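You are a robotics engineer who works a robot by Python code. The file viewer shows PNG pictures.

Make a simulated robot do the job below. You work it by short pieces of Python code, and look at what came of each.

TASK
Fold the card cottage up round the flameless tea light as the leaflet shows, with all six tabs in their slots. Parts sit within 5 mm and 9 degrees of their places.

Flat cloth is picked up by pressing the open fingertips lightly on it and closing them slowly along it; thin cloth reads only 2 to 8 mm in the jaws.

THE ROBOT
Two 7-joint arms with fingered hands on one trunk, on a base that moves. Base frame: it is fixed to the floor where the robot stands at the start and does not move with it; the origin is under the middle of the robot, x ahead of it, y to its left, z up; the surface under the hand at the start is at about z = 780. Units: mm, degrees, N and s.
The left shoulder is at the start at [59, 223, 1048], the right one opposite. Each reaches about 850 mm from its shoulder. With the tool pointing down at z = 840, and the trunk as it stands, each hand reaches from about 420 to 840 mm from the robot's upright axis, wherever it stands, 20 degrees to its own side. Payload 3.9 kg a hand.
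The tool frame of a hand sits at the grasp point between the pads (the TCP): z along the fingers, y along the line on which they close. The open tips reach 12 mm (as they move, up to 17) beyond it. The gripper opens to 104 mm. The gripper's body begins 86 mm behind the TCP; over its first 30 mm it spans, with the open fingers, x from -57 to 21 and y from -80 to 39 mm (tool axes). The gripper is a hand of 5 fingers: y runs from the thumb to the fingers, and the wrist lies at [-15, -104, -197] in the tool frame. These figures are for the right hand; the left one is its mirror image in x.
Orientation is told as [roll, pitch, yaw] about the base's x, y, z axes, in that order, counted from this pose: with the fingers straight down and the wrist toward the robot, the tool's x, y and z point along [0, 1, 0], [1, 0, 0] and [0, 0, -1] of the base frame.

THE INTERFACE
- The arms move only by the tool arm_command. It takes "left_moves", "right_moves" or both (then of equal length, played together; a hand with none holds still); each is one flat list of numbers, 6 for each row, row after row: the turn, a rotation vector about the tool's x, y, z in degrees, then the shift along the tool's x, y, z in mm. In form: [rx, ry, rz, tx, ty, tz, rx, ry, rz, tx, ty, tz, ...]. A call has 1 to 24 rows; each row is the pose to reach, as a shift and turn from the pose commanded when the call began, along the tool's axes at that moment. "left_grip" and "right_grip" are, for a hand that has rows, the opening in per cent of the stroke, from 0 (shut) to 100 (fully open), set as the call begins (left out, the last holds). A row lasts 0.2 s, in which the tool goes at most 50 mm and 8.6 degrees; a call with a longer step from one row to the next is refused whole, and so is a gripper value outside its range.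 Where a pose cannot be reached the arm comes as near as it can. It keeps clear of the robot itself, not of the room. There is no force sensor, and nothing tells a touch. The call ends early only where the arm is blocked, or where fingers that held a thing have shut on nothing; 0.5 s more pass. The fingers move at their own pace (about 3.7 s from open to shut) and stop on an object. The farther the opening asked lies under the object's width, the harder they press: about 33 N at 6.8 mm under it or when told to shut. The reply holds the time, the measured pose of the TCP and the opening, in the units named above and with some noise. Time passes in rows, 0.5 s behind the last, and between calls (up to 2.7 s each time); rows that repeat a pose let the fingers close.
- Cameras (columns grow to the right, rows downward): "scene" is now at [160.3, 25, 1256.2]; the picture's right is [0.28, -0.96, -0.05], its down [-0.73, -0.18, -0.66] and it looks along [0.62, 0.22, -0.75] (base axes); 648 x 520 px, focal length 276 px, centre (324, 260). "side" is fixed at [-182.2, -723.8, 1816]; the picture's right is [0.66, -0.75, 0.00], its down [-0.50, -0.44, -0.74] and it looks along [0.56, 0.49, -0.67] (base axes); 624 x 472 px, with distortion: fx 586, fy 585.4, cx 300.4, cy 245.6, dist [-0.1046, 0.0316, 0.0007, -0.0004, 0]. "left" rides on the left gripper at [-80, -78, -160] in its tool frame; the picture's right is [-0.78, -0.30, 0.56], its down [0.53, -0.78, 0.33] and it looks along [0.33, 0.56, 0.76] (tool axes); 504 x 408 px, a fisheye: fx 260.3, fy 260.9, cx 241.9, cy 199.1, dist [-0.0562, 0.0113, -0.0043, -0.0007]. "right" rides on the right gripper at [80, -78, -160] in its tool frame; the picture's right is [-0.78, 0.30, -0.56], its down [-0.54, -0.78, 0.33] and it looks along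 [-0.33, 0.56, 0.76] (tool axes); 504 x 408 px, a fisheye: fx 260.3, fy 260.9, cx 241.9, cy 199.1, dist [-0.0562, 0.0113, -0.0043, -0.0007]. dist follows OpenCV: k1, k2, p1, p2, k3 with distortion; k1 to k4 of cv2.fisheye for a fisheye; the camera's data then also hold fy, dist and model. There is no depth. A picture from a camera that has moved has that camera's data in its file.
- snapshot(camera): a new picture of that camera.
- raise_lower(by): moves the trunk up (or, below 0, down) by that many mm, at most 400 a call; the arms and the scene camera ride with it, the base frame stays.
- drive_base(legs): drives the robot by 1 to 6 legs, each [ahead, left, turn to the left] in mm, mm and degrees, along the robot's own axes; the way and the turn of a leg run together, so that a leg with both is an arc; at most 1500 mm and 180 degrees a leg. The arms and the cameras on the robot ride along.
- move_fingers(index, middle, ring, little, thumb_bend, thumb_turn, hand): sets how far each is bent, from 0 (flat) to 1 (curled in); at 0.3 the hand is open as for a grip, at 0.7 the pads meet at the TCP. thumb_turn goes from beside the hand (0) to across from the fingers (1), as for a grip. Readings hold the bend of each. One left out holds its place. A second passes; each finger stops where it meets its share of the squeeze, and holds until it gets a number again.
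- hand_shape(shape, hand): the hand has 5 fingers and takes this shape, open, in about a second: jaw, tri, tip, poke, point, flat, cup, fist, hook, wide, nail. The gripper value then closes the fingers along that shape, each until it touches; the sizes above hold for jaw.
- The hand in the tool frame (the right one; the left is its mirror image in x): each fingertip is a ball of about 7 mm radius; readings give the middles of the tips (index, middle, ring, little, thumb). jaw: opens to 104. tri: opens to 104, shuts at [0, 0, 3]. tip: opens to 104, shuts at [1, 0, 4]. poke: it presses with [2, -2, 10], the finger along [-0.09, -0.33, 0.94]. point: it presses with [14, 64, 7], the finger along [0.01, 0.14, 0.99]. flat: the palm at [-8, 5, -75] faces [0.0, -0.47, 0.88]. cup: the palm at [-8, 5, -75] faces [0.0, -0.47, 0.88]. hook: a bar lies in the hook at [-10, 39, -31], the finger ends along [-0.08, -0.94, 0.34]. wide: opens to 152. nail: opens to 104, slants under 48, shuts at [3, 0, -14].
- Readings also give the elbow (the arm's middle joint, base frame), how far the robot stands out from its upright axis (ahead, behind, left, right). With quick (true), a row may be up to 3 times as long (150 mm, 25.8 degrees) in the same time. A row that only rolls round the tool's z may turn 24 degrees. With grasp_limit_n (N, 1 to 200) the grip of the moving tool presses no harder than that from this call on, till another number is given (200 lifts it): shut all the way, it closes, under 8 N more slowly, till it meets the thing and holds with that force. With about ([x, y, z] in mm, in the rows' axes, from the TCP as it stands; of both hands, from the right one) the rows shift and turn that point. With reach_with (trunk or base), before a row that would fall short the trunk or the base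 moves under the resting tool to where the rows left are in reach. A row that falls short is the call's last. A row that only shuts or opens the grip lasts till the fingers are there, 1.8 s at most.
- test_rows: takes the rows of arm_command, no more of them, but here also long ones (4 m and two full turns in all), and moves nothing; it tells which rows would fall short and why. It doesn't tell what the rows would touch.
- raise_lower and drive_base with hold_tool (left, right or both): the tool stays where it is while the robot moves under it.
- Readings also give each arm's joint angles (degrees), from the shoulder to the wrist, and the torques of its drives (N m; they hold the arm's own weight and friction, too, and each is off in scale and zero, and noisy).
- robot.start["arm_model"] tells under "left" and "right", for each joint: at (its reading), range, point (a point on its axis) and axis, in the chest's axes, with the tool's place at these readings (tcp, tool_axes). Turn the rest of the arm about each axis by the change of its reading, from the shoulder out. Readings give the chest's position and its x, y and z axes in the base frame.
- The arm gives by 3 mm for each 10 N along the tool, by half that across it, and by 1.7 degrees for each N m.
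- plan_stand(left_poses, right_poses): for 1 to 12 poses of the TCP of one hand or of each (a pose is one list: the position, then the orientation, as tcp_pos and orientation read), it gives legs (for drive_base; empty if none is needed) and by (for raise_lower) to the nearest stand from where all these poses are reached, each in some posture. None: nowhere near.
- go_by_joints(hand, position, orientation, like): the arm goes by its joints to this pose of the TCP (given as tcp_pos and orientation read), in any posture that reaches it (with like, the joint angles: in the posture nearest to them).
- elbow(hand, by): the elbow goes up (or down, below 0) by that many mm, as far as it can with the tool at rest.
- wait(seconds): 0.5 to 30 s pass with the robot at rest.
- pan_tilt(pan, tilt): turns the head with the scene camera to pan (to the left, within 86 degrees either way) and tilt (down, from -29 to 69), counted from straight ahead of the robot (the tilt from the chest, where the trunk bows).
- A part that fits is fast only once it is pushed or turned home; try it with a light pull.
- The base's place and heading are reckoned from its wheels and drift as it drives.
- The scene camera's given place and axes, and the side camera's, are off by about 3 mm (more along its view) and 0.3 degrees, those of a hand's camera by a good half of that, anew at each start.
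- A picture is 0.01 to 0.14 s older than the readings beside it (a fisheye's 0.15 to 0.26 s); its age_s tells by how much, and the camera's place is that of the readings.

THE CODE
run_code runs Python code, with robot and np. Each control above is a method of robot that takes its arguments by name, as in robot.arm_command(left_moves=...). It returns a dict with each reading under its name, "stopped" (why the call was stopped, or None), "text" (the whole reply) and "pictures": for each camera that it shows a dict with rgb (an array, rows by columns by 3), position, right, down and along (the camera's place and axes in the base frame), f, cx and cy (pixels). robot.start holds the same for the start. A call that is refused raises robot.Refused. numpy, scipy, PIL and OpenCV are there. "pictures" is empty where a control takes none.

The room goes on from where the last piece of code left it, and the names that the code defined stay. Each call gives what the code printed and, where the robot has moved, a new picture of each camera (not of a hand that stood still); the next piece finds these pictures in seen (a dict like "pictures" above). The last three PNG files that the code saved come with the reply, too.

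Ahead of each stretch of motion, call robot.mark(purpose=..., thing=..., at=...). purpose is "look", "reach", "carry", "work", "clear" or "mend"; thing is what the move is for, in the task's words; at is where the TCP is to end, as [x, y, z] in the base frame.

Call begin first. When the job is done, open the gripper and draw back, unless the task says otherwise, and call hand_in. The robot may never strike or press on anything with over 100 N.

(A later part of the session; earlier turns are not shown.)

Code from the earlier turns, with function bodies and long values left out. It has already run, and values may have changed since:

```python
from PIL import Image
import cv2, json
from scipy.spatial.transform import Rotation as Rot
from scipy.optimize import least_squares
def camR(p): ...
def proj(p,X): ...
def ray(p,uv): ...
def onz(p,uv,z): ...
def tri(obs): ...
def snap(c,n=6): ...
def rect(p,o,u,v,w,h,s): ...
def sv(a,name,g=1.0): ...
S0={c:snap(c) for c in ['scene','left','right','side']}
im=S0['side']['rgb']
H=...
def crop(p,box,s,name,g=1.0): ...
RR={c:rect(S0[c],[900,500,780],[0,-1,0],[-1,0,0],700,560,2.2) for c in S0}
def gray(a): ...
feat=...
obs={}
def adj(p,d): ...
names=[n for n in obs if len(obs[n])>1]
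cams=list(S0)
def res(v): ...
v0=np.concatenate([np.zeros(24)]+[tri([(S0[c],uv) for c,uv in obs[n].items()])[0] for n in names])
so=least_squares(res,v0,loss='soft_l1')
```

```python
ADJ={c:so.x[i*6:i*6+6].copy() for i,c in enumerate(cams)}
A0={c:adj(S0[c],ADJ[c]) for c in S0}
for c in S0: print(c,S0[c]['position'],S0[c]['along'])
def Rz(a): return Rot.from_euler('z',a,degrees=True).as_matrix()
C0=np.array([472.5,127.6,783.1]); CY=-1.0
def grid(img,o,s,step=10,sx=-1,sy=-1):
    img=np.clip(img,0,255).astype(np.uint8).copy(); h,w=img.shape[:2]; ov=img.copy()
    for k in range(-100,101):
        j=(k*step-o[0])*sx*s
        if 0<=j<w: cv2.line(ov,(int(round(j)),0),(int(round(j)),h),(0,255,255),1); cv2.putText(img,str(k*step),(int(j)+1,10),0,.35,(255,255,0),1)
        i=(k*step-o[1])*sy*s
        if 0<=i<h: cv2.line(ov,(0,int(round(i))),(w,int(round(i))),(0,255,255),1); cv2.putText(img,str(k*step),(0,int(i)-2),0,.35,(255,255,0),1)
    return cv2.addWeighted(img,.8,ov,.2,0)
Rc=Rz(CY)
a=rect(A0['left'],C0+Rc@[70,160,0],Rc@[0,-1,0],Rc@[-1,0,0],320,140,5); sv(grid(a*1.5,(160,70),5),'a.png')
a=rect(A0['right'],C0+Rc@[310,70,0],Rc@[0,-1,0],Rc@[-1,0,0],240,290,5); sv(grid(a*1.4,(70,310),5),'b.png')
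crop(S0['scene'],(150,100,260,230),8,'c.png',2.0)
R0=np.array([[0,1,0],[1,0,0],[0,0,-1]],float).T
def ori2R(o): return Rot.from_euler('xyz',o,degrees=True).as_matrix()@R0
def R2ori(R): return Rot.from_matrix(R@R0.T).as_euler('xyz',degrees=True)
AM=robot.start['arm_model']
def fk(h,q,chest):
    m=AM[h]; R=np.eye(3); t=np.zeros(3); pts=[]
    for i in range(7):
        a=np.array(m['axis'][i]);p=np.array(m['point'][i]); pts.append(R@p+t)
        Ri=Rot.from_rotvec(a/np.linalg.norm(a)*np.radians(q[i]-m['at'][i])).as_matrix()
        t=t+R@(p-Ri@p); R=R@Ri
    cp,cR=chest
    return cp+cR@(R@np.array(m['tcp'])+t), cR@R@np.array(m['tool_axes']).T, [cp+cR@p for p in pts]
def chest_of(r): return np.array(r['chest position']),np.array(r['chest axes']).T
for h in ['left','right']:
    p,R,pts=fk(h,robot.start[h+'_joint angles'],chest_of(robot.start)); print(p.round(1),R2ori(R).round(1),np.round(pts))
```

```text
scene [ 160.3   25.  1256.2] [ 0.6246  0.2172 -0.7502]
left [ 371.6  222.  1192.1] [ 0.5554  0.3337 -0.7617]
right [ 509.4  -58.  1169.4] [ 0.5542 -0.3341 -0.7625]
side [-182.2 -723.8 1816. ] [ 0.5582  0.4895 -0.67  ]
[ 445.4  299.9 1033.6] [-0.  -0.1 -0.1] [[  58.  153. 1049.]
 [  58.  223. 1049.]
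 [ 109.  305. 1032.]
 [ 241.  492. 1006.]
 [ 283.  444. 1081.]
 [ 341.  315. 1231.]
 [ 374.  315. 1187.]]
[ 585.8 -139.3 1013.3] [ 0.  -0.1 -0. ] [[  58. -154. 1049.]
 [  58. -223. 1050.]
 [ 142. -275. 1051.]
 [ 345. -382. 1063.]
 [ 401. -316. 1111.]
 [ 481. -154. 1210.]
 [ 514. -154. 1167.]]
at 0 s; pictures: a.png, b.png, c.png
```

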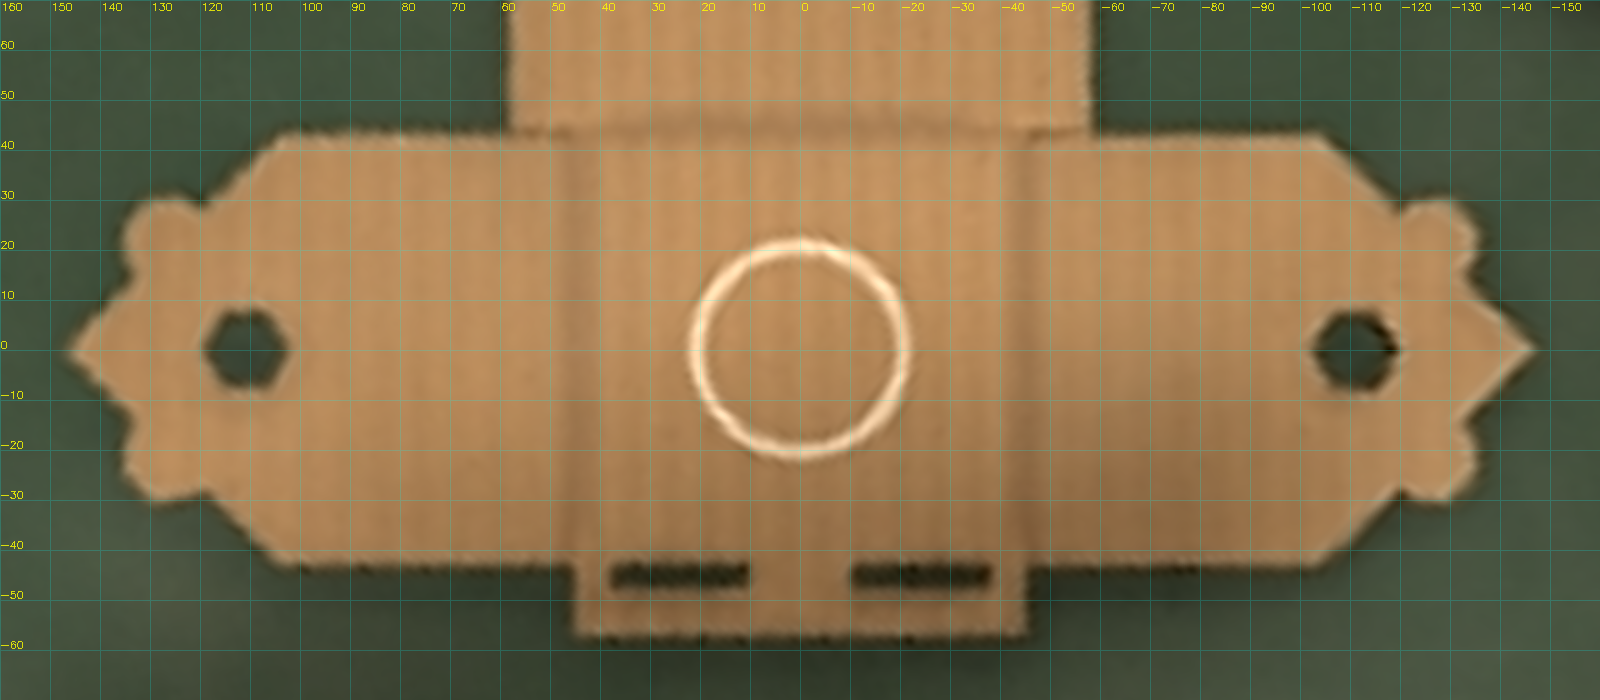

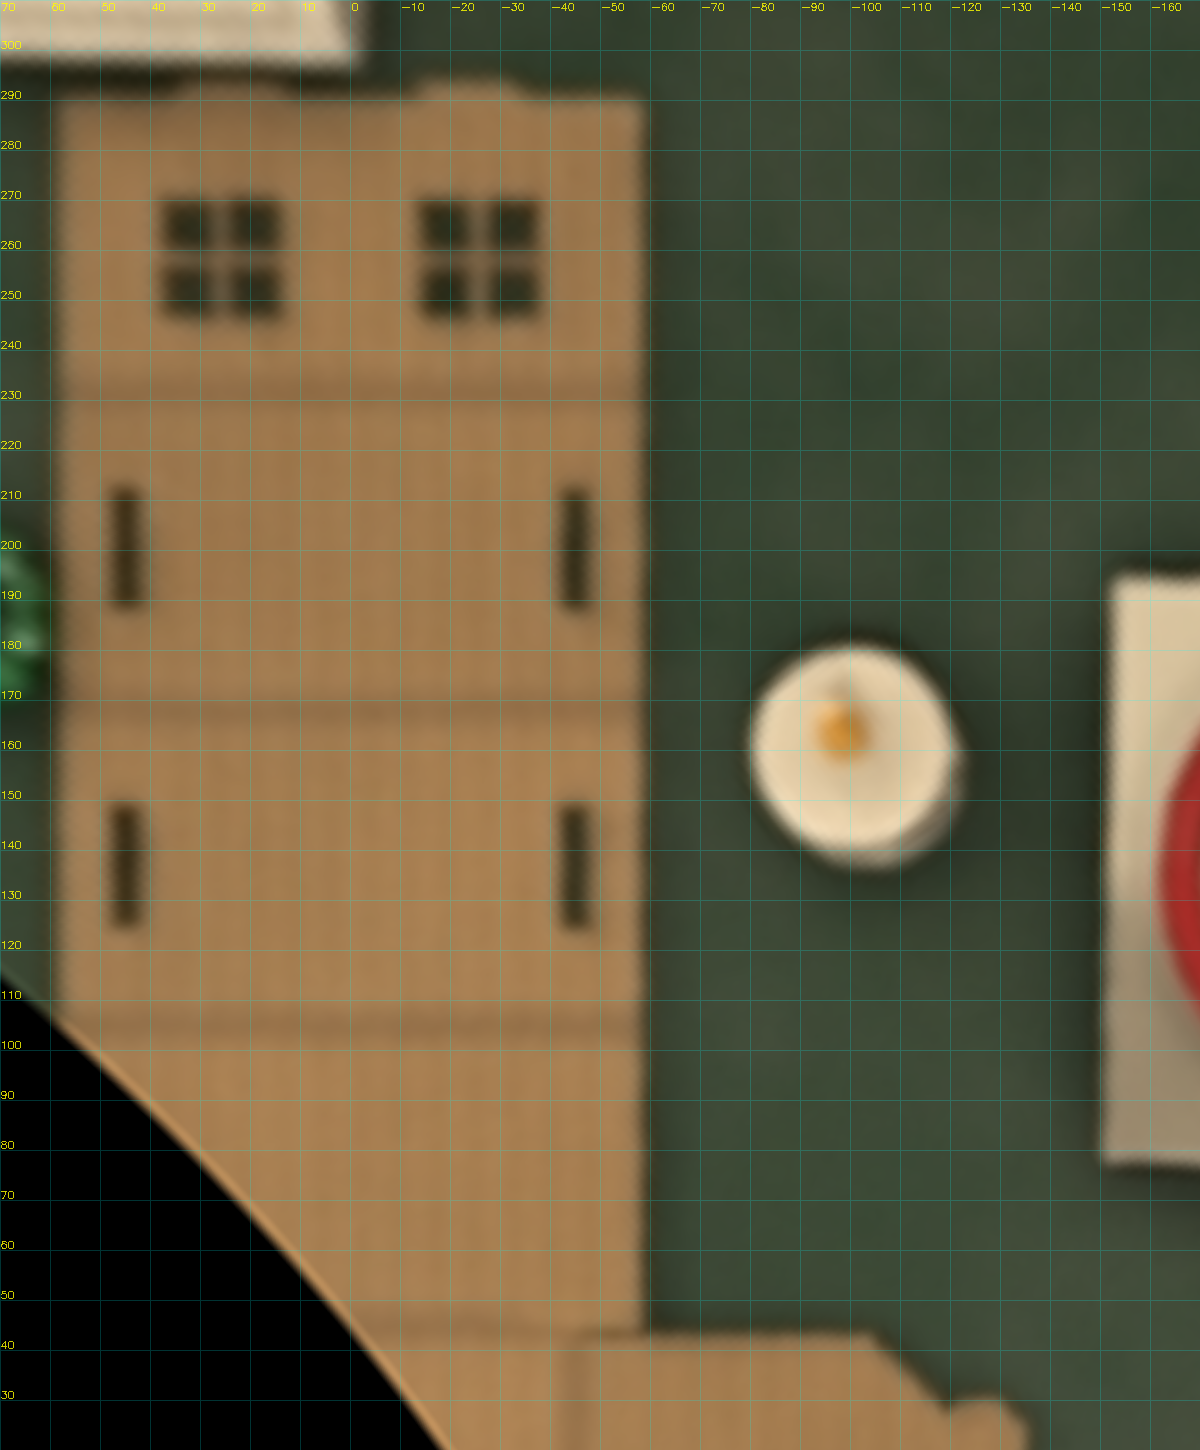

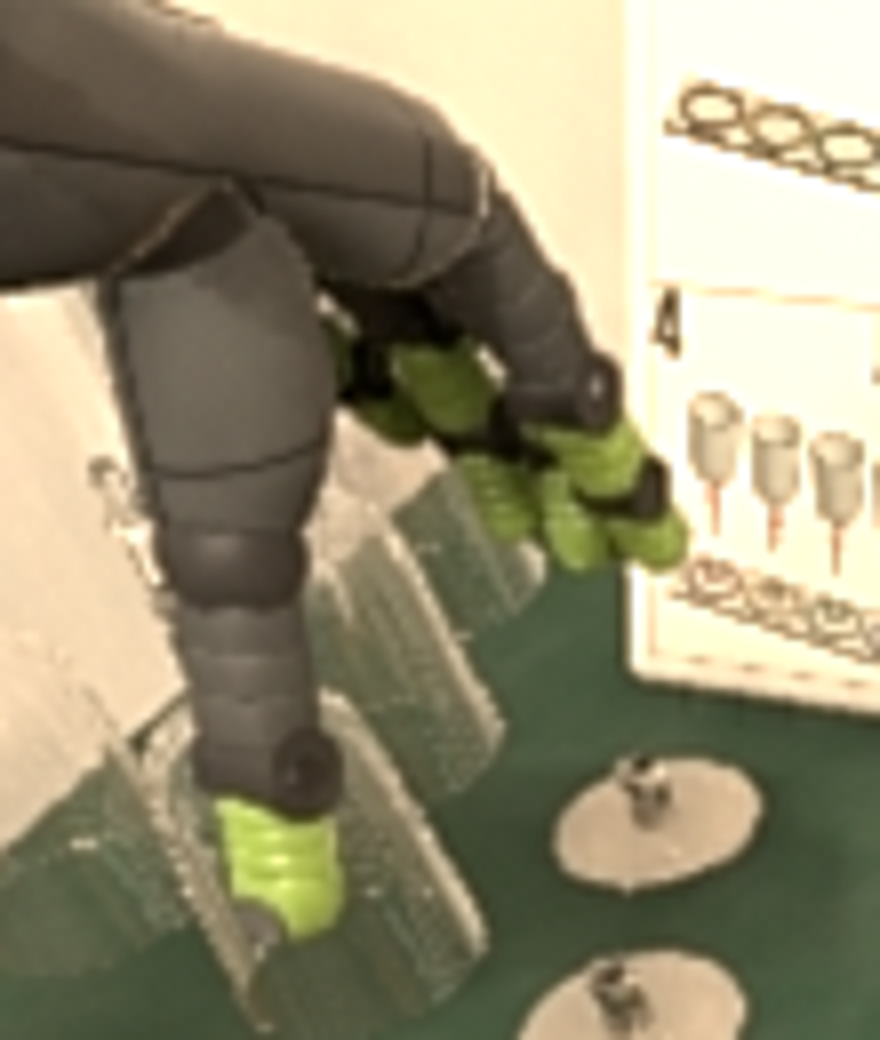

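```python
# tea light: fit the top disc in three cameras
def circ(c,r,n=60):
    t=np.linspace(0,2*np.pi,n); return np.array(c)+np.stack([r*np.cos(t),r*np.sin(t),0*t],1)
X,e=tri([(A0['scene'],np.array([250+853/6-.5,180+375/6-.5])),(A0['left'],np.array([290+576/5-.5,60+217/5-.5])),(A0['right'],proj(A0['right'],C0+Rc@[160.5,-100.5,0])[0]),(A0['side'],np.array([165+865/7-.5,195+420/7-.5]))]); print('light top',X,e)
TL=X.copy()
def over(p,lines,center,half,s,g=1.5,col=(0,255,255)):
    u,v=proj(p,center)[0]; u0=int(u-half);v0=int(v-half)
    M=np.float32([[s,0,-u0*s],[0,s,-v0*s]])
    im=np.clip(cv2.warpAffine(p['rgb'].astype(np.float32),M,(int(2*half*s),int(2*half*s)),flags=cv2.INTER_CUBIC)*g,0,255).astype(np.uint8).copy()
    for L in lines:
        q=(proj(p,L)-[u0,v0])*s
        cv2.polylines(im,[np.round(q*16).astype(np.int32)],False,col,1,cv2.LINE_AA,4)
    return im
sv(np.hstack([over(A0[c],[circ(TL,19),circ([TL[0],TL[1],780],19)],TL,22,9,1.3) for c in A0]),'a.png')
print('leg',onz(A0['scene'],(487,497),0),onz(A0['scene'],(222,370),0),'base front',onz(A0['scene'],(340,458),250))
print('wood table corner',onz(A0['side'],(349,421),780),onz(A0['side'],(297,470),780))
for uv in [(195,215),(160,215),(200,190),(207,170)]: print('glass',onz(A0['scene'],uv,780))
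print('table edge',onz(A0['scene'],(250,311.5),780),onz(A0['scene'],(352,339),780))
def ik(h,pos,R,q0,chest,w=0.02):
    rg=np.array(AM[h]['range']); q0=np.clip(q0,rg[:,0]+1.1,rg[:,1]-1.1)
    def f(q):
        p,Rq,_=fk(h,q,chest); return np.concatenate([p-pos,Rot.from_matrix(Rq@R.T).as_rotvec()*200,w*(q-q0)])
    s=least_squares(f,q0,bounds=(rg[:,0]+1,rg[:,1]-1)); return s.x,np.linalg.norm(s.fun[:6])
def path_ik(h,poses,q,chest):
    p0,Ra,_=fk(h,q,chest)
    for name,p1,Rb in poses:
        rv=Rot.from_matrix(Rb@Ra.T).as_rotvec(); em=0
        for t in np.linspace(0,1,7)[1:]:
            q,e=ik(h,p0+(np.array(p1)-p0)*t,Rot.from_rotvec(rv*t).as_matrix()@Ra,q,chest); em=max(em,e)
        print(h,name,q.round(),'err %.1f/%.1f'%(e,em),'elbow',fk(h,q,chest)[2][3].round()); p0=np.array(p1,float);Ra=Rb
cp,cR=chest_of(robot.start)
for hd in [0,20]:
    ch=(Rz(hd)@cp,Rz(hd)@cR); print('heading',hd)
    RL=ori2R([0,-22,-22])
    path_ik('left',[('hold',np.array([428,115,790])-RL@[-6,59,3],RL)],np.array(robot.start['left_joint angles']),ch)
    path_ik('right',[('pick',[627,21,793],ori2R([0,0,55])),('place',[473,128,797],ori2R([0,0,89])),('gL',[475,255,785],ori2R([0,8,89])),('gLup',[473,130,870],ori2R([0,0,89])),('gR',[470,0,785],ori2R([0,-8,89])),('gRup',[473,125,870],ori2R([0,0,89])),
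      ('end',[745,85,785],ori2R([0,8,0])),('up',[500,90,1020],ori2R([0,0,10])),('45',[380,90,970],ori2R([0,0,20]))],np.array(robot.start['right_joint angles']),ch)
print(ori2R([0,-22,0]).round(2))
```

```text
light top [626.74596909  21.62151095 797.40980657] [array([ 0.1, -0. ]), array([-0.1, -0. ]), array([-0.2, -0.1]), array([0. , 0.1])]
leg [ 301.53212995 -438.78622681    0.        ] [448.70509795 661.84737177   0.        ] base front [250.10988363  57.23647274 250.        ]
wood table corner [ 356.36509592 -384.77366645  780.        ] [ 209.4191018  -375.59468114  780.        ]
glass [629.76674078 559.65642809 780.        ]
glass [607.97322431 659.82599581 780.        ]
glass [739.72345251 613.84897454 780.        ]
glass [847.74704431 655.76138972 780.        ]
table edge [385.81229364 271.49311223 780.        ] [379.20829319  61.97720822 780.        ]
heading 0
left hold [ 21.  59. -44. 143.   5. -54.  54.] err 22.0/32.2 elbow [106. 497. 876.]
right pick [ 104.   17. -108.   74.  -90.   37. -171.] err 17.9/17.9 elbow [ 377. -298. 1064.]
right place [ 115.    6. -119.   96.  -90.   23. -171.] err 38.8/38.8 elbow [ 377. -243. 1126.]
right gL [ 106.  -15. -110.   71.  -90.   39. -171.] err 50.0/50.0 elbow [ 369. -123. 1078.]
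right gLup [ 114.   11. -104.   98.  -90.   39. -171.] err 45.1/47.0 elbow [ 375. -267. 1123.]
right gR [ 127.   16. -146.   98. -159.  -23. -106.] err 0.0/44.4 elbow [ 350. -300. 1179.]
right gRup [ 140.  -10. -146.   85. -155.  -32.  -82.] err 0.0/0.0 elbow [ 312. -153. 1245.]
right end [  94.  -22.  -93.    7. -107.   53. -144.] err 34.5/74.4 elbow [ 353.  -82. 1017.]
right up [ 120.    6.  -83.   90. -105.   89. -105.] err 0.0/3.8 elbow [ 364. -240. 1167.]
right 45 [ 119.    8.  -83.  116. -106.   90.  -91.] err 0.0/0.0 elbow [ 367. -252. 1157.]
heading 20
left hold [ 38.  36. -57. 134.  15. -62.  35.] err 0.0/0.0 elbow [ 50. 444. 812.]
right pick [  84.   49.  -78.   92. -106.   54. -171.] err 0.0/0.0 elbow [ 421. -332.  990.]
right place [ 119.   32. -125.  108.  -90.   25. -171.] err 14.1/14.1 elbow [ 444. -245. 1133.]
right gL [ 105.   11. -108.   84.  -90.   44. -171.] err 18.5/18.5 elbow [ 450. -118. 1075.]
right gLup [ 113.   38. -104.  110.  -90.   45. -171.] err 20.2/20.2 elbow [ 443. -273. 1107.]
right gR [ 130.   52. -146.  123. -105.   10. -171.] err 27.1/27.1 elbow [ 395. -363. 1139.]
right gRup [ 114.   38. -104.  111.  -90.   45. -171.] err 20.7/24.3 elbow [ 442. -278. 1109.]
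right end [ 102.   14. -111.   44.  -98.   59. -123.] err 0.0/0.0 elbow [ 455. -136. 1055.]
right up [ 137.   30. -103.  108.  -95.   84.  -93.] err 0.0/0.0 elbow [ 403. -246. 1224.]
right 45 [ 138.   27. -100.  130.  -96.   82.  -77.] err 0.0/0.0 elbow [ 401. -233. 1232.]
[[ 0.    0.93  0.37]
 [ 1.    0.    0.  ]
 [ 0.    0.37 -0.93]]
at 0 s; pictures: a.png
```

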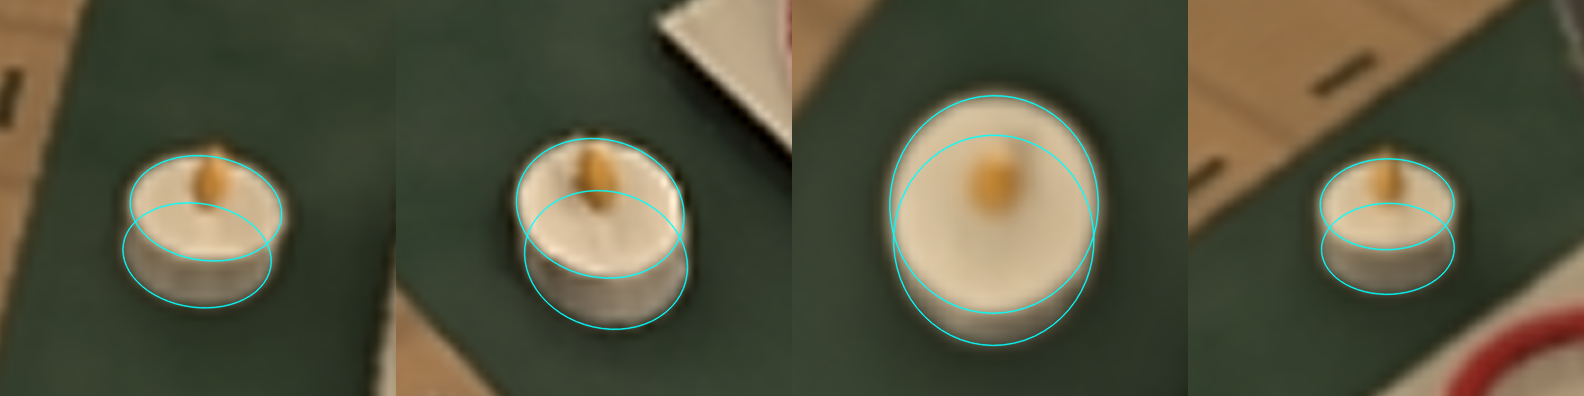

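```python
for hd,sh in [(35,(0,0)),(35,(0,40)),(40,(-20,0))]:
    ch=(Rz(hd)@cp+[sh[0],sh[1],0],Rz(hd)@cR); print('heading',hd,sh)
    RL=ori2R([0,-22,-22])
    path_ik('left',[('hold',np.array([428,115,790])-RL@[-6,59,3],RL),('roof',[370,128,960],ori2R([0,0,-80])),('wall',[380,128,810],ori2R([0,-50,-10]))],np.array(robot.start['left_joint angles']),ch)
    path_ik('right',[('pick',[627,21,793],ori2R([0,0,55])),('place',[473,128,797],ori2R([0,0,75])),('gL',[475,255,785],ori2R([0,8,89])),('gLup',[473,130,870],ori2R([0,0,89])),('gR',[470,0,785],ori2R([0,-8,89])),('gRup',[473,125,870],ori2R([0,0,89])),
      ('end',[745,85,785],ori2R([0,8,0])),('up',[500,90,1020],ori2R([0,0,10])),('45',[380,90,970],ori2R([0,0,20]))],np.array(robot.start['right_joint angles']),ch)
RL=ori2R([0,-22,-22])
print(robot.plan_stand(left_poses=[list(np.array([428,115,790])-RL@[-6,59,3])+[0,-22,-22]],right_poses=[[627,21,793,0,0,55],[475,255,785,0,8,89],[470,0,785,0,-8,89],[745,85,785,0,8,0]])['text'])
crop(S0['side'],(0,180,460,472),3,'a.png',1.6)
```

```text
heading 35 (0, 0)
left hold [ 48.  22. -66. 123.  23. -59.  27.] err 0.0/0.0 elbow [ 21. 416. 810.]
left roof [ 88.   5. -56.  94.  98. -90. -27.] err 0.0/0.0 elbow [180. 409. 996.]
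left wall [  9.   9. -47. 127.  -3. -33.   8.] err 0.0/0.0 elbow [-96. 250. 724.]
right pick [  68.   72.  -63.  105. -108.   53. -167.] err 0.0/0.0 elbow [ 437. -341.  996.]
right place [  70.   59.  -66.  123. -117.   62. -158.] err 0.0/0.0 elbow [ 466. -278.  965.]
right gL [  96.   34.  -94.   95.  -98.   55. -171.] err 0.1/0.1 elbow [ 502. -122. 1028.]
right gLup [ 118.   60. -108.  120.  -90.   47. -171.] err 8.3/8.3 elbow [ 475. -275. 1099.]
right gR [ 134.   84. -146.  134. -114.   30. -171.] err 37.1/37.1 elbow [ 400. -389. 1061.]
right gRup [ 119.   61. -110.  121.  -90.   47. -171.] err 9.1/29.1 elbow [ 473. -279. 1102.]
right end [ 107.   42. -115.   69. -106.   61. -110.] err 0.0/0.0 elbow [ 502. -170. 1074.]
right up [ 140.   49. -103.  121.  -96.   94.  -88.] err 0.0/0.0 elbow [ 456. -240. 1194.]
right 45 [ 140.   43. -100.  141.  -92.   92.  -70.] err 0.0/0.0 elbow [ 456. -208. 1210.]
heading 35 (0, 40)
left hold [ 50.  17. -72. 123.  17. -62.  34.] err 0.0/0.0 elbow [ 47. 440. 809.]
left roof [ 89.  -0. -58.  94.  96. -88. -23.] err 0.0/0.0 elbow [ 195.  428. 1000.]
left wall [  9.   7. -54. 126. -16. -35.  18.] err 0.0/0.0 elbow [-85. 280. 722.]
right pick [  75.   80.  -73.  107. -102.   48. -171.] err 0.1/0.1 elbow [ 419. -328. 1022.]
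right place [  76.   68.  -74.  127. -113.   55. -159.] err 0.0/0.0 elbow [ 452. -280.  999.]
right gL [  94.   41.  -93.  102. -100.   56. -171.] err 0.1/0.1 elbow [ 503. -123. 1024.]
right gLup [ 129.   66. -121.  126.  -90.   44. -171.] err 15.8/15.8 elbow [ 455. -269. 1115.]
right gR [ -12.  127.  -23.  127. -140.  -18. -140.] err 0.1/47.1 elbow [ 401. -278. 1218.]
right gRup [ -18.  146.    5.  124. -163.  -13.  -86.] err 6.5/6.5 elbow [ 398. -176. 1282.]
right end [ -53.  146.   25.   74.  -81.   39. -109.] err 0.0/13.2 elbow [ 486. -108. 1158.]
right up [  0. 146.  27. 125. -79.  59. -93.] err 0.0/0.0 elbow [ 329. -220. 1318.]
right 45 [ -3. 145.  42. 143. -80.  62. -78.] err 12.4/12.4 elbow [ 338. -213. 1315.]
heading 40 (-20, 0)
left hold [ 52.  16. -69. 116.  27. -56.  24.] err 0.0/0.0 elbow [  6. 404. 817.]
left roof [ 91.  -3. -58.  83.  98. -91. -34.] err 0.0/0.0 elbow [ 153.  388. 1008.]
left wall [ 13.   4. -49. 121.   2. -33.   4.] err 0.0/0.0 elbow [-98. 238. 723.]
right pick [  67.   80.  -64.  104. -103.   49. -169.] err 0.0/0.0 elbow [ 426. -334. 1015.]
right place [  69.   68.  -65.  123. -114.   58. -159.] err 0.0/0.0 elbow [ 455. -280.  984.]
right gL [ 107.   40. -109.   97.  -91.   46. -171.] err 1.1/1.1 elbow [ 495. -114. 1074.]
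right gLup [ 127.   67. -119.  122.  -90.   45. -171.] err 13.9/13.9 elbow [ 460. -272. 1108.]
right gR [ -12.  126.  -23.  125. -136.  -16. -140.] err 0.1/41.3 elbow [ 407. -287. 1215.]
right gRup [ -19.  146.    4.  120. -163.  -13.  -84.] err 6.2/6.2 elbow [ 398. -179. 1280.]
right end [ -54.  146.   22.   69.  -75.   39. -112.] err 0.0/13.5 elbow [ 478. -105. 1153.]
right up [ -2. 146.  25. 121. -79.  60. -92.] err 0.0/0.0 elbow [ 337. -222. 1317.]
right 45 [ -3. 146.  38. 143. -85.  61. -73.] err 0.0/0.0 elbow [ 337. -218. 1318.]
legs: [[75.0, 150.0, 0.0], [0.0, 0.0, 15.0]]
by: 0.0
at 0 s; pictures: scene, side, a.png
```

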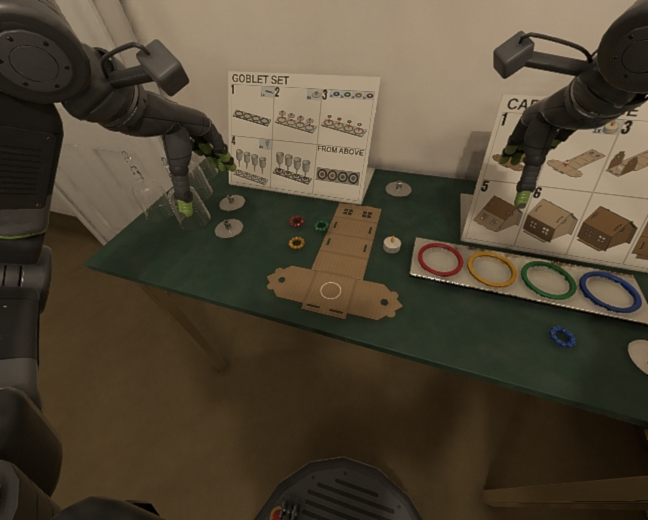

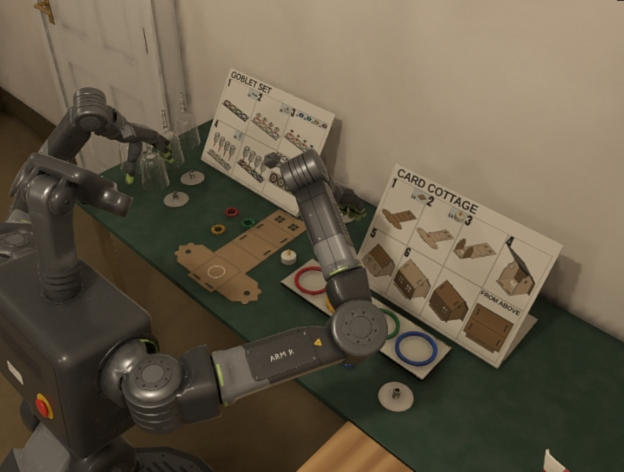

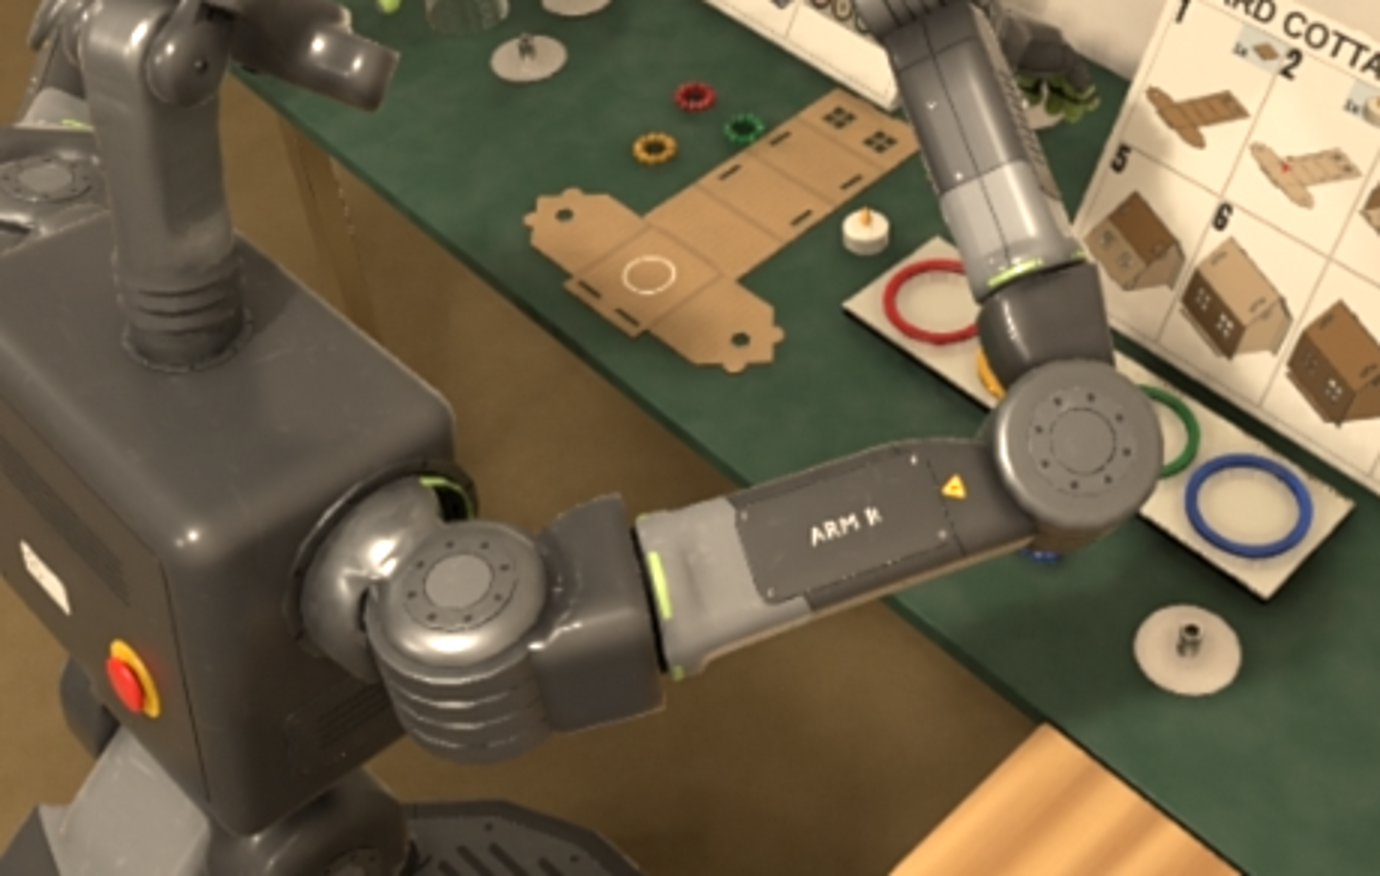

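```python
hd=22
ch=(Rz(hd)@cp,Rz(hd)@cR)
q0=np.array(robot.start['right_joint angles'])
q1,e=ik('right',np.array([620,15,900]),ori2R([0,0,55]),np.array([90,45,-70,95,70,-70,20.]),ch); print(q1.round(),e)
for t in np.linspace(0,1,11):
    p,R,pts=fk('right',q0+(q1-q0)*t,ch); print(p.round(),(p+R@[80,-78,-160]).round(),(p+R@[0,60,0]).round())
path_ik('left',[('hold',np.array([428,115,790])-RL@[-6,59,3],RL),('roof',[370,128,960],ori2R([0,0,-80])),('wall',[380,128,810],ori2R([0,-50,-10]))],np.array(robot.start['left_joint angles']),ch)
path_ik('right',[('pick',[627,21,793],ori2R([0,0,55])),('place',[473,128,797],ori2R([0,0,89])),('gL',[475,255,785],ori2R([0,8,89])),('gLup',[473,130,870],ori2R([0,0,89])),('gR',[470,0,785],ori2R([0,-8,89])),('gRup',[473,125,870],ori2R([0,0,89])),
      ('end',[745,85,785],ori2R([0,8,0])),('up',[500,90,1020],ori2R([0,0,10])),('45',[380,90,970],ori2R([0,0,20]))],q1,ch)
print(Rz(hd)@np.array([447,300,1031]),Rz(hd)@np.array([371,222,1192]))
```

```text
[ 89.  52. -67.  96.  79. -69.  10.] 0.0031493903373800997
[ 595.   90. 1013.] [ 493.  135. 1173.] [ 651.  113. 1013.]
[ 537.  155. 1018.] [ 494.  130. 1206.] [ 591.  182. 1009.]
[ 484.  199. 1065.] [ 519.  110. 1235.] [ 532.  229. 1043.]
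[ 466.  216. 1141.] [ 565.   81. 1241.] [ 500.  251. 1106.]
[ 497.  208. 1214.] [ 613.   52. 1213.] [ 512.  250. 1173.]
[ 569.  182. 1252.] [ 641.   28. 1158.] [ 564.  231. 1218.]
[ 655.  147. 1235.] [ 637.   12. 1095.] [ 637.  202. 1218.]
[ 720.  110. 1165.] [ 604.    5. 1048.] [ 704.  167. 1170.]
[ 738.   75. 1065.] [ 560.    3. 1031.] [ 737.  133. 1083.]
[701.  45. 966.] [5.250e+02 1.000e+00 1.039e+03] [721.  99. 983.]
[620.  15. 900.] [ 510.   -3. 1060.] [654.  64. 900.]
left hold [ 40.  34. -58. 133.  16. -62.  34.] err 0.0/0.0 elbow [ 46. 440. 811.]
left roof [ 85.  20. -51. 106.  97. -91. -18.] err 0.0/0.0 elbow [219. 431. 981.]
left wall [ -0.  14. -38. 135. -14. -33.  17.] err 0.0/0.0 elbow [-91. 275. 731.]
right pick [ 79.  51. -71.  94.  72. -57.   9.] err 0.0/0.0 elbow [ 422. -332.  976.]
right place [ 79.  40. -74. 106.  79. -60.  -4.] err 0.0/0.0 elbow [ 441. -275.  963.]
right gL [ 85.  14. -79.  80.  76. -66.  -3.] err 0.0/0.0 elbow [ 450. -121.  973.]
right gLup [ 86.  39. -69. 107.  85. -67.  -2.] err 0.0/0.0 elbow [ 451. -267.  994.]
right gR [ 67.  67. -68. 118.  93. -47. -25.] err 0.0/0.0 elbow [ 365. -410.  977.]
right gRup [ 87.  40. -70. 108.  85. -67.  -2.] err 0.0/0.0 elbow [ 450. -272.  996.]
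right end [ 89.  19. -76.  48.  53. -73.  53.] err 0.0/0.0 elbow [ 459. -149.  995.]
right up [ 107.   30.  -66.  110.   66. -112.   81.] err 0.0/0.0 elbow [ 462. -212. 1093.]
right 45 [ 105.   26.  -68.  132.   72. -114.   98.] err 0.0/0.0 elbow [ 464. -192. 1086.]
[ 302.06920497  445.60430363 1031.        ] [ 260.82254631  344.81386187 1192.        ]
at 0 s; pictures: none, as the robot has not moved
```

```python
LOC={c:np.concatenate([camR(S0[c])@ADJ[c][:3],camR(S0[c])@ADJ[c][3:]]) for c in S0}
def cal(p,c,L=None):
    L=LOC[c] if L is None else L; Rm=camR(p).T
    return adj(p,np.concatenate([Rm@L[:3],Rm@L[3:]]))
CMD={}; LAST={}
def pose(r,h): return np.array(r[h+'_tcp_pos'],float),ori2R(r[h+'_orientation'])
def sync(r,hs=('left','right')):
    for h in hs: CMD[h]=pose(r,h)
def show(r,hs=('left','right')):
    LAST.update({k:v for k,v in r.items() if k!='pictures'})
    print('t',r.get('time'),'stopped',r['stopped'])
    for h in hs: print(h,r[h+'_tcp_pos'],r[h+'_orientation'],'open',r[h+'_opening'],'q',r[h+'_joint angles'],'\n   tips',r[h+'_fingertips'],'bend',r[h+'_bend'],'\n   tau',r[h+'_joint torques'], 'cmd',CMD[h][0].round(1) if h in CMD else None)
robot.mark(purpose='reach',thing='flameless tea light',at=[622,18,890])
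r=robot.drive_base(legs=[[0,0,22]]); print(r['text'])
if not r['stopped']:
    r=robot.go_by_joints(hand='right',position=[622,18,890],orientation=[0,0,55],like=[89,52,-67,96,79,-69,10]); print(r['text'])
    r=robot.hand_shape(shape='tri',hand='right')
sync(r); show(r)
```

```text
time: 2.0
left_tcp_pos: [298.8, 450.9, 1031.5]
left_orientation: [-0.1, 0.1, 22.5]
left_opening: 103.7
left_shape: jaw
left_bend: [0.3, 0.3, 0.3, 0.3, 0.3, 0.97]
left_fingertips: [[-6.1, 57.8, 3.3], [11.3, 59.5, 4.6], [27.8, 60.3, -0.5], [42.1, 57.0, -19.3], [-1.0, -58.6, 1.6]]
left_joint angles: [80.8, 56.7, -25.2, 120.4, 71.8, -114.4, 43.4]
left_joint torques: [9.73, 3.13, 4.69, -0.61, -0.53, 0.74, -0.07]
left_elbow: [34.1, 549.0, 1004.9]
right_tcp_pos: [595.5, 98.8, 1009.0]
right_orientation: [-0.1, 0.2, 22.6]
right_opening: 103.6
right_shape: jaw
right_bend: [0.3, 0.3, 0.3, 0.3, 0.3, 0.97]
right_fingertips: [[6.8, 57.6, 3.1], [-11.1, 59.8, 3.9], [-27.5, 58.7, 0.0], [-42.8, 57.2, -18.5], [0.4, -58.7, 1.6]]
right_joint angles: [100.6, 32.0, -61.5, 94.5, -119.7, 98.7, -127.5]
right_joint torques: [15.67, 0.64, 4.5, 0.29, -0.76, -0.6, 0.07]
right_elbow: [464.3, -219.8, 1064.3]
trunk travel left (down, up): [-173.0, 218.0]
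robot x, y, heading: [-1.4, 2.4, 22.6]
stands out: [664.0, 424.0, 574.0, 458.0]
chest position: [19.5, 8.8, 1053.3]
chest axes: [[0.9097, 0.3782, -0.1716], [-0.3841, 0.9233, -0.0009], [0.1581, 0.0667, 0.9852]]
head pan, tilt: [16.3, 39.2]
time: 8.3
left_tcp_pos: [298.4, 449.3, 1031.2]
left_orientation: [-0.1, 0.1, 22.5]
left_opening: 103.7
left_shape: jaw
left_bend: [0.3, 0.3, 0.3, 0.3, 0.3, 0.97]
left_fingertips: [[-6.1, 57.8, 3.3], [11.3, 59.5, 4.6], [27.8, 60.3, -0.5], [42.1, 57.0, -19.3], [-1.0, -58.6, 1.6]]
left_joint angles: [80.8, 56.6, -25.2, 120.4, 71.8, -114.4, 43.3]
left_joint torques: [10.12, 3.14, 4.77, -0.39, -0.51, 0.69, -0.04]
left_elbow: [34.1, 549.0, 1004.9]
right_tcp_pos: [623.7, 18.7, 889.0]
right_orientation: [-0.1, 0.1, 55.1]
right_opening: 103.7
right_shape: jaw
right_bend: [0.3, 0.3, 0.3, 0.3, 0.3, 0.97]
right_fingertips: [[6.8, 57.6, 3.1], [-11.1, 59.8, 3.9], [-27.5, 58.7, 0.0], [-42.8, 57.2, -18.5], [0.4, -58.7, 1.6]]
right_joint angles: [86.3, 52.1, -63.9, 96.8, 77.3, -69.7, 9.6]
right_joint torques: [14.87, 2.32, 5.4, 1.36, -0.04, 0.71, 0.07]
right_elbow: [429.2, -331.0, 1006.0]
trunk travel left (down, up): [-173.0, 218.0]
robot x, y, heading: [-1.3, 2.4, 22.6]
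stands out: [663.0, 424.0, 573.0, 547.0]
chest position: [19.3, 7.7, 1054.7]
chest axes: [[0.9097, 0.3783, -0.1714], [-0.384, 0.9233, -0.0002], [0.1582, 0.066, 0.9852]]
head pan, tilt: [16.3, 39.2]
t 9.2 stopped None
left [298.3, 449.3, 1031.2] [-0.1, 0.1, 22.5] open 103.7 q [80.8, 56.6, -25.2, 120.4, 71.8, -114.4, 43.3] 
   tips [[-6.1, 57.8, 3.3], [11.3, 59.5, 4.6], [27.8, 60.3, -0.5], [42.1, 57.0, -19.3], [-1.0, -58.6, 1.6]] bend [0.3, 0.3, 0.3, 0.3, 0.3, 0.97] 
   tau [10.24, 3.12, 4.78, -0.33, -0.51, 0.67, -0.03] cmd [ 298.3  449.3 1031.2]
right [623.7, 18.6, 889.0] [-0.1, 0.1, 55.1] open 102.1 q [86.3, 52.1, -63.9, 96.8, 77.3, -69.7, 9.7] 
   tips [[7.3, 57.8, 3.0], [-8.5, 59.3, 3.9], [-24.9, -7.1, -52.2], [-37.1, -8.5, -56.9], [0.1, -60.3, 2.0]] bend [0.31, 0.3, 0.93, 0.93, 0.3, 0.97] 
   tau [14.3, 2.65, 5.27, 1.63, -0.1, 0.75, 0.04] cmd [623.7  18.6 889. ]
at 9 s; pictures: scene, right, left, side
```

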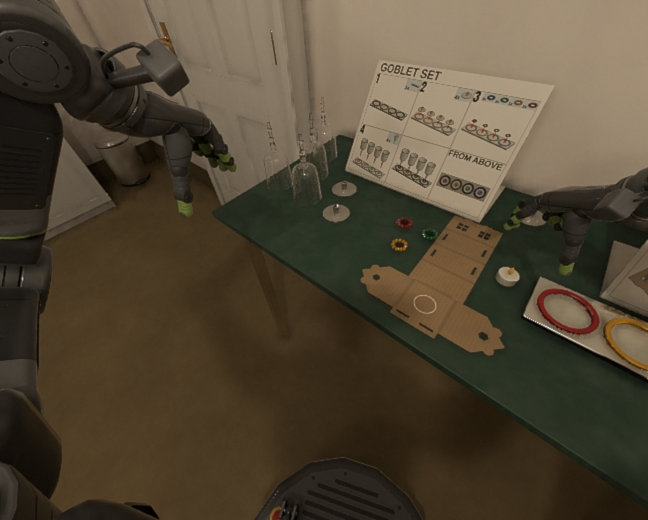

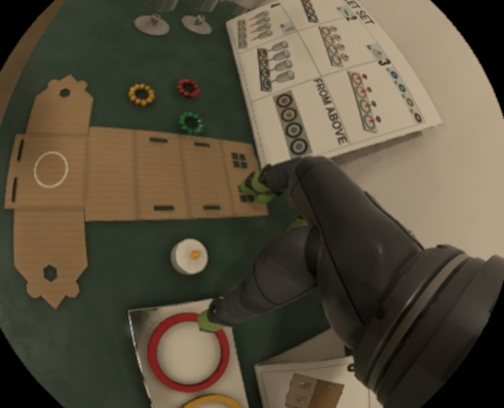

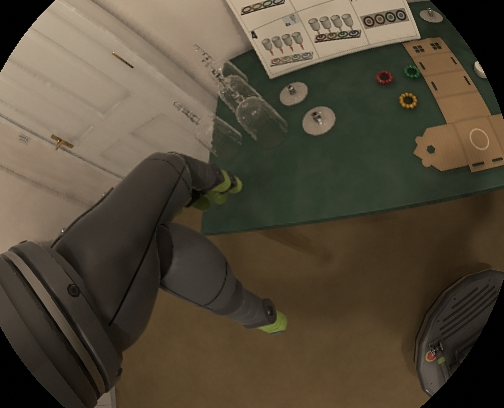

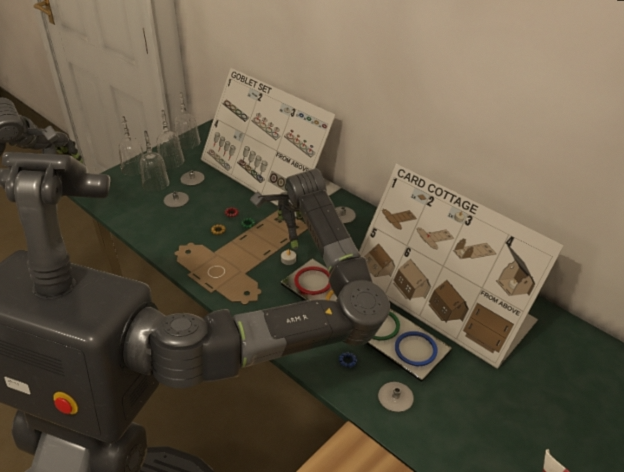

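```python
S1={c:snap(c) for c in ['scene','left','right','side']}
FE={'ring':(0,0,27),'slotL':(-45,24,18),'slotR':(-45,-24,18),'holeL':(0,111,14),'holeR':(0,-111,14),'s1L':(136.5,45,18),'s1R':(136.5,-45,18),'s2L':(200,45,16),'s2R':(200,-45,18),'wL':(258,25.5,18),'wR':(258,-25.5,18)}
def match_feats(p,c,fes=FE,thr=0.8,ccen=None):
    out={}; q=cal(p,c); s=3; m_=12
    for n,(x,y,r) in fes.items():
        ctr=C0+Rc@[x,y,0]
        T=rect(A0['left'],ctr+Rc@[r,r,0],Rc@[0,-1,0],Rc@[-1,0,0],2*r,2*r,s)[...,0]
        W=rect(q,ctr+Rc@[r+m_,r+m_,0],Rc@[0,-1,0],Rc@[-1,0,0],2*(r+m_),2*(r+m_),s)[...,0]
        m=cv2.matchTemplate(cv2.GaussianBlur(W,(0,0),2),cv2.GaussianBlur(T,(0,0),2),cv2.TM_CCOEFF_NORMED); _,mx,_,(a,b)=cv2.minMaxLoc(m)
        if mx<thr or not(0<a<m.shape[1]-1 and 0<b<m.shape[0]-1) or W[b:b+T.shape[0],a:a+T.shape[1]].min()<2: continue
        da=(m[b,a-1]-m[b,a+1])/(2*(m[b,a-1]-2*m[b,a]+m[b,a+1])); db=(m[b-1,a]-m[b+1,a])/(2*(m[b-1,a]-2*m[b,a]+m[b+1,a]))
        d=np.array([m_-(b+db)/s,m_-(a+da)/s,0]); out[n]=proj(q,ctr+Rc@d)[0]
    return out
VIEWS=[(c,S0[c],0,match_feats(S0[c],c)) for c in S0]+[(c,S1[c],1,match_feats(S1[c],c)) for c in ['scene','left','right']]
for v in VIEWS: print(v[0],v[2],list(v[3]))
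def bundle(VIEWS):
    ns=list(FE)
    def res(v):
        r=[]
        for ci,c in enumerate(cams):
            d=v[ci*6:ci*6+6]; s=1 if c in('scene','side') else .6
            r+=list(d[:3]/(np.array([2,2,3.5])*s))+list(d[3:]/(.25*s))
        od=v[24:27]; r+=list(od/[4,4,.6])
        for vi,(c,p,ep,ob) in enumerate(VIEWS):
            q=cal(p,c,v[cams.index(c)*6:][:6]); nz=v[27+3*len(ns)+6*vi:][:6]; q=adj(q,nz); r+=list(nz/[.3,.3,.3,.04,.04,.04])
            for n,uv in ob.items():
                X=v[27+3*ns.index(n):][:3]
                if ep==0: X=Rz(od[2])@X+[od[0],od[1],0]
                r+=list((proj(q,X)[0]-uv)/0.15)
        Z=v[27:27+3*len(ns)].reshape(-1,3)[:,2]; r+=list((Z-Z.mean())/0.5)
        return np.array(r)
    v0=np.concatenate([LOC[c] for c in cams]+[np.zeros(3)]+[C0+Rc@[FE[n][0],FE[n][1],0] for n in ns]+[np.zeros(6*len(VIEWS))])
    s=least_squares(res,v0,loss='soft_l1')
    for ci,c in enumerate(cams): print(c,s.x[ci*6:ci*6+6].round(2))
    print('odo',s.x[24:27].round(2),'rms',np.sqrt(np.mean(s.fun**2)))
    X={n:s.x[27+3*i:][:3] for i,n in enumerate(ns)}
    for n in ns: print(n,X[n].round(1))
    return {c:s.x[ci*6:ci*6+6] for ci,c in enumerate(cams)},s.x[24:27],X
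L1,OD,XF=bundle(VIEWS)
for h in ['left','right']:
    for S,rr in [(S0,robot.start),(S1,LAST)]:
        p,R=pose(rr,h); print(h,(R.T@(S[h]['position']-p)).round(1),(R.T@S[h]['along']).round(4))
```

```text
scene 0 ['ring', 'slotL', 'slotR', 'holeL', 'holeR', 's1L', 's1R', 's2L', 's2R', 'wL', 'wR']
left 0 ['ring', 'slotL', 'slotR', 'holeL', 'holeR', 's1L', 's1R', 's2L', 's2R', 'wL', 'wR']
right 0 ['holeR', 's1L', 's1R', 's2L', 's2R', 'wL', 'wR']
side 0 ['ring', 'slotL', 'slotR', 'holeL', 'holeR', 's1L', 's1R', 's2L', 's2R', 'wL', 'wR']
scene 1 ['ring', 'slotL', 'slotR', 'holeL', 'holeR', 's1L', 's1R', 's2L', 's2R', 'wL', 'wR']
left 1 ['ring', 'slotL', 'holeL', 's1L', 's1R', 's2L', 's2R', 'wL', 'wR']
right 1 ['ring', 'slotL', 'slotR', 'holeL', 'holeR', 's1L', 's1R', 's2L', 's2R', 'wL']
scene [-2.4   1.98 -2.3   0.01 -0.16  0.43]
left [ 0.71  0.81  2.88 -0.13  0.03 -0.06]
right [ 0.57 -2.38 -5.33  0.07 -0.01  0.1 ]
side [ 0.44 -0.38  1.42  0.17  0.09  0.05]
odo [ 0.96 -0.25 -0.36] rms 0.46219788578531135
ring [470.6 132.5 784.3]
slotL [426.3 157.3 784. ]
slotR [425.6 109.3 784.3]
holeL [472.1 243.4 784.3]
holeR [469.2  21.7 784.5]
s1L [607.4 175.8 784.4]
s1R [606.2  85.9 784.3]
s2L [671.  175.  784.4]
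s2R [670.   85.1 784.3]
wL [728.8 154.9 784.3]
wR [728.  104.  784.4]
left [ -78.5  -76.2 -160.8] [0.3337 0.5567 0.7607]
left [ -79.7  -76.9 -159.9] [0.3353 0.5567 0.7601]
right [  79.3  -79.5 -158.8] [-0.3341  0.5555  0.7615]
right [  80.9  -78.3 -160.2] [-0.3327  0.5551  0.7623]
at 9 s; pictures: none, as the robot has not moved
```

```python
LOC=L1
A1={c:cal(S1[c],c) for c in S1}
# the side camera is fixed in the room: carry it into the frame after the turn
def sidefix(p):
    q=dict(p); q['position']=Rz(OD[2])@p['position']+[OD[0],OD[1],0]
    for k in ['right','down','along']: q[k]=Rz(OD[2])@p[k]
    return q
A1['side']=sidefix(A1['side'])
def tipsW(h,r=None):
    r=LAST if r is None else r
    p,R=pose(r,h); return p+np.array(r[h+'_fingertips'])@R.T
def ball(p,c,r=7):
    d=c-p['position']; d/=np.linalg.norm(d); a=np.cross(d,[0.1,0.2,1]); a/=np.linalg.norm(a); b=np.cross(d,a); t=np.linspace(0,2*np.pi,30)[:,None]
    return c+r*(np.cos(t)*a+np.sin(t)*b)
TL=Rz(OD[2])@np.array([626.7,21.6,798.5])+[OD[0],OD[1],0]
TL=np.array([625.3,26.7,798.8])
T=tipsW('right'); TLf=tipsW('left')
sv(np.hstack([over(A1[c],[circ(TL,19),circ([TL[0],TL[1],781],19)],TL,25,10,1.3) for c in ['scene','right','side']]),'a.png')
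sv(np.vstack([np.hstack([over(A1[c],[ball(A1[c],t) for t in T],T[i],30,8,2) for c,i in [('right',0),('right',4),('scene',0),('scene',4)]]),
np.hstack([over(A1[c],[ball(A1[c],t) for t in TLf],TLf[i],30,8,2) for c,i in [('left',0),('left',4),('scene',0),('scene',4)]])]),'b.png')
```

```text
at 9 s; pictures: a.png, b.png
```

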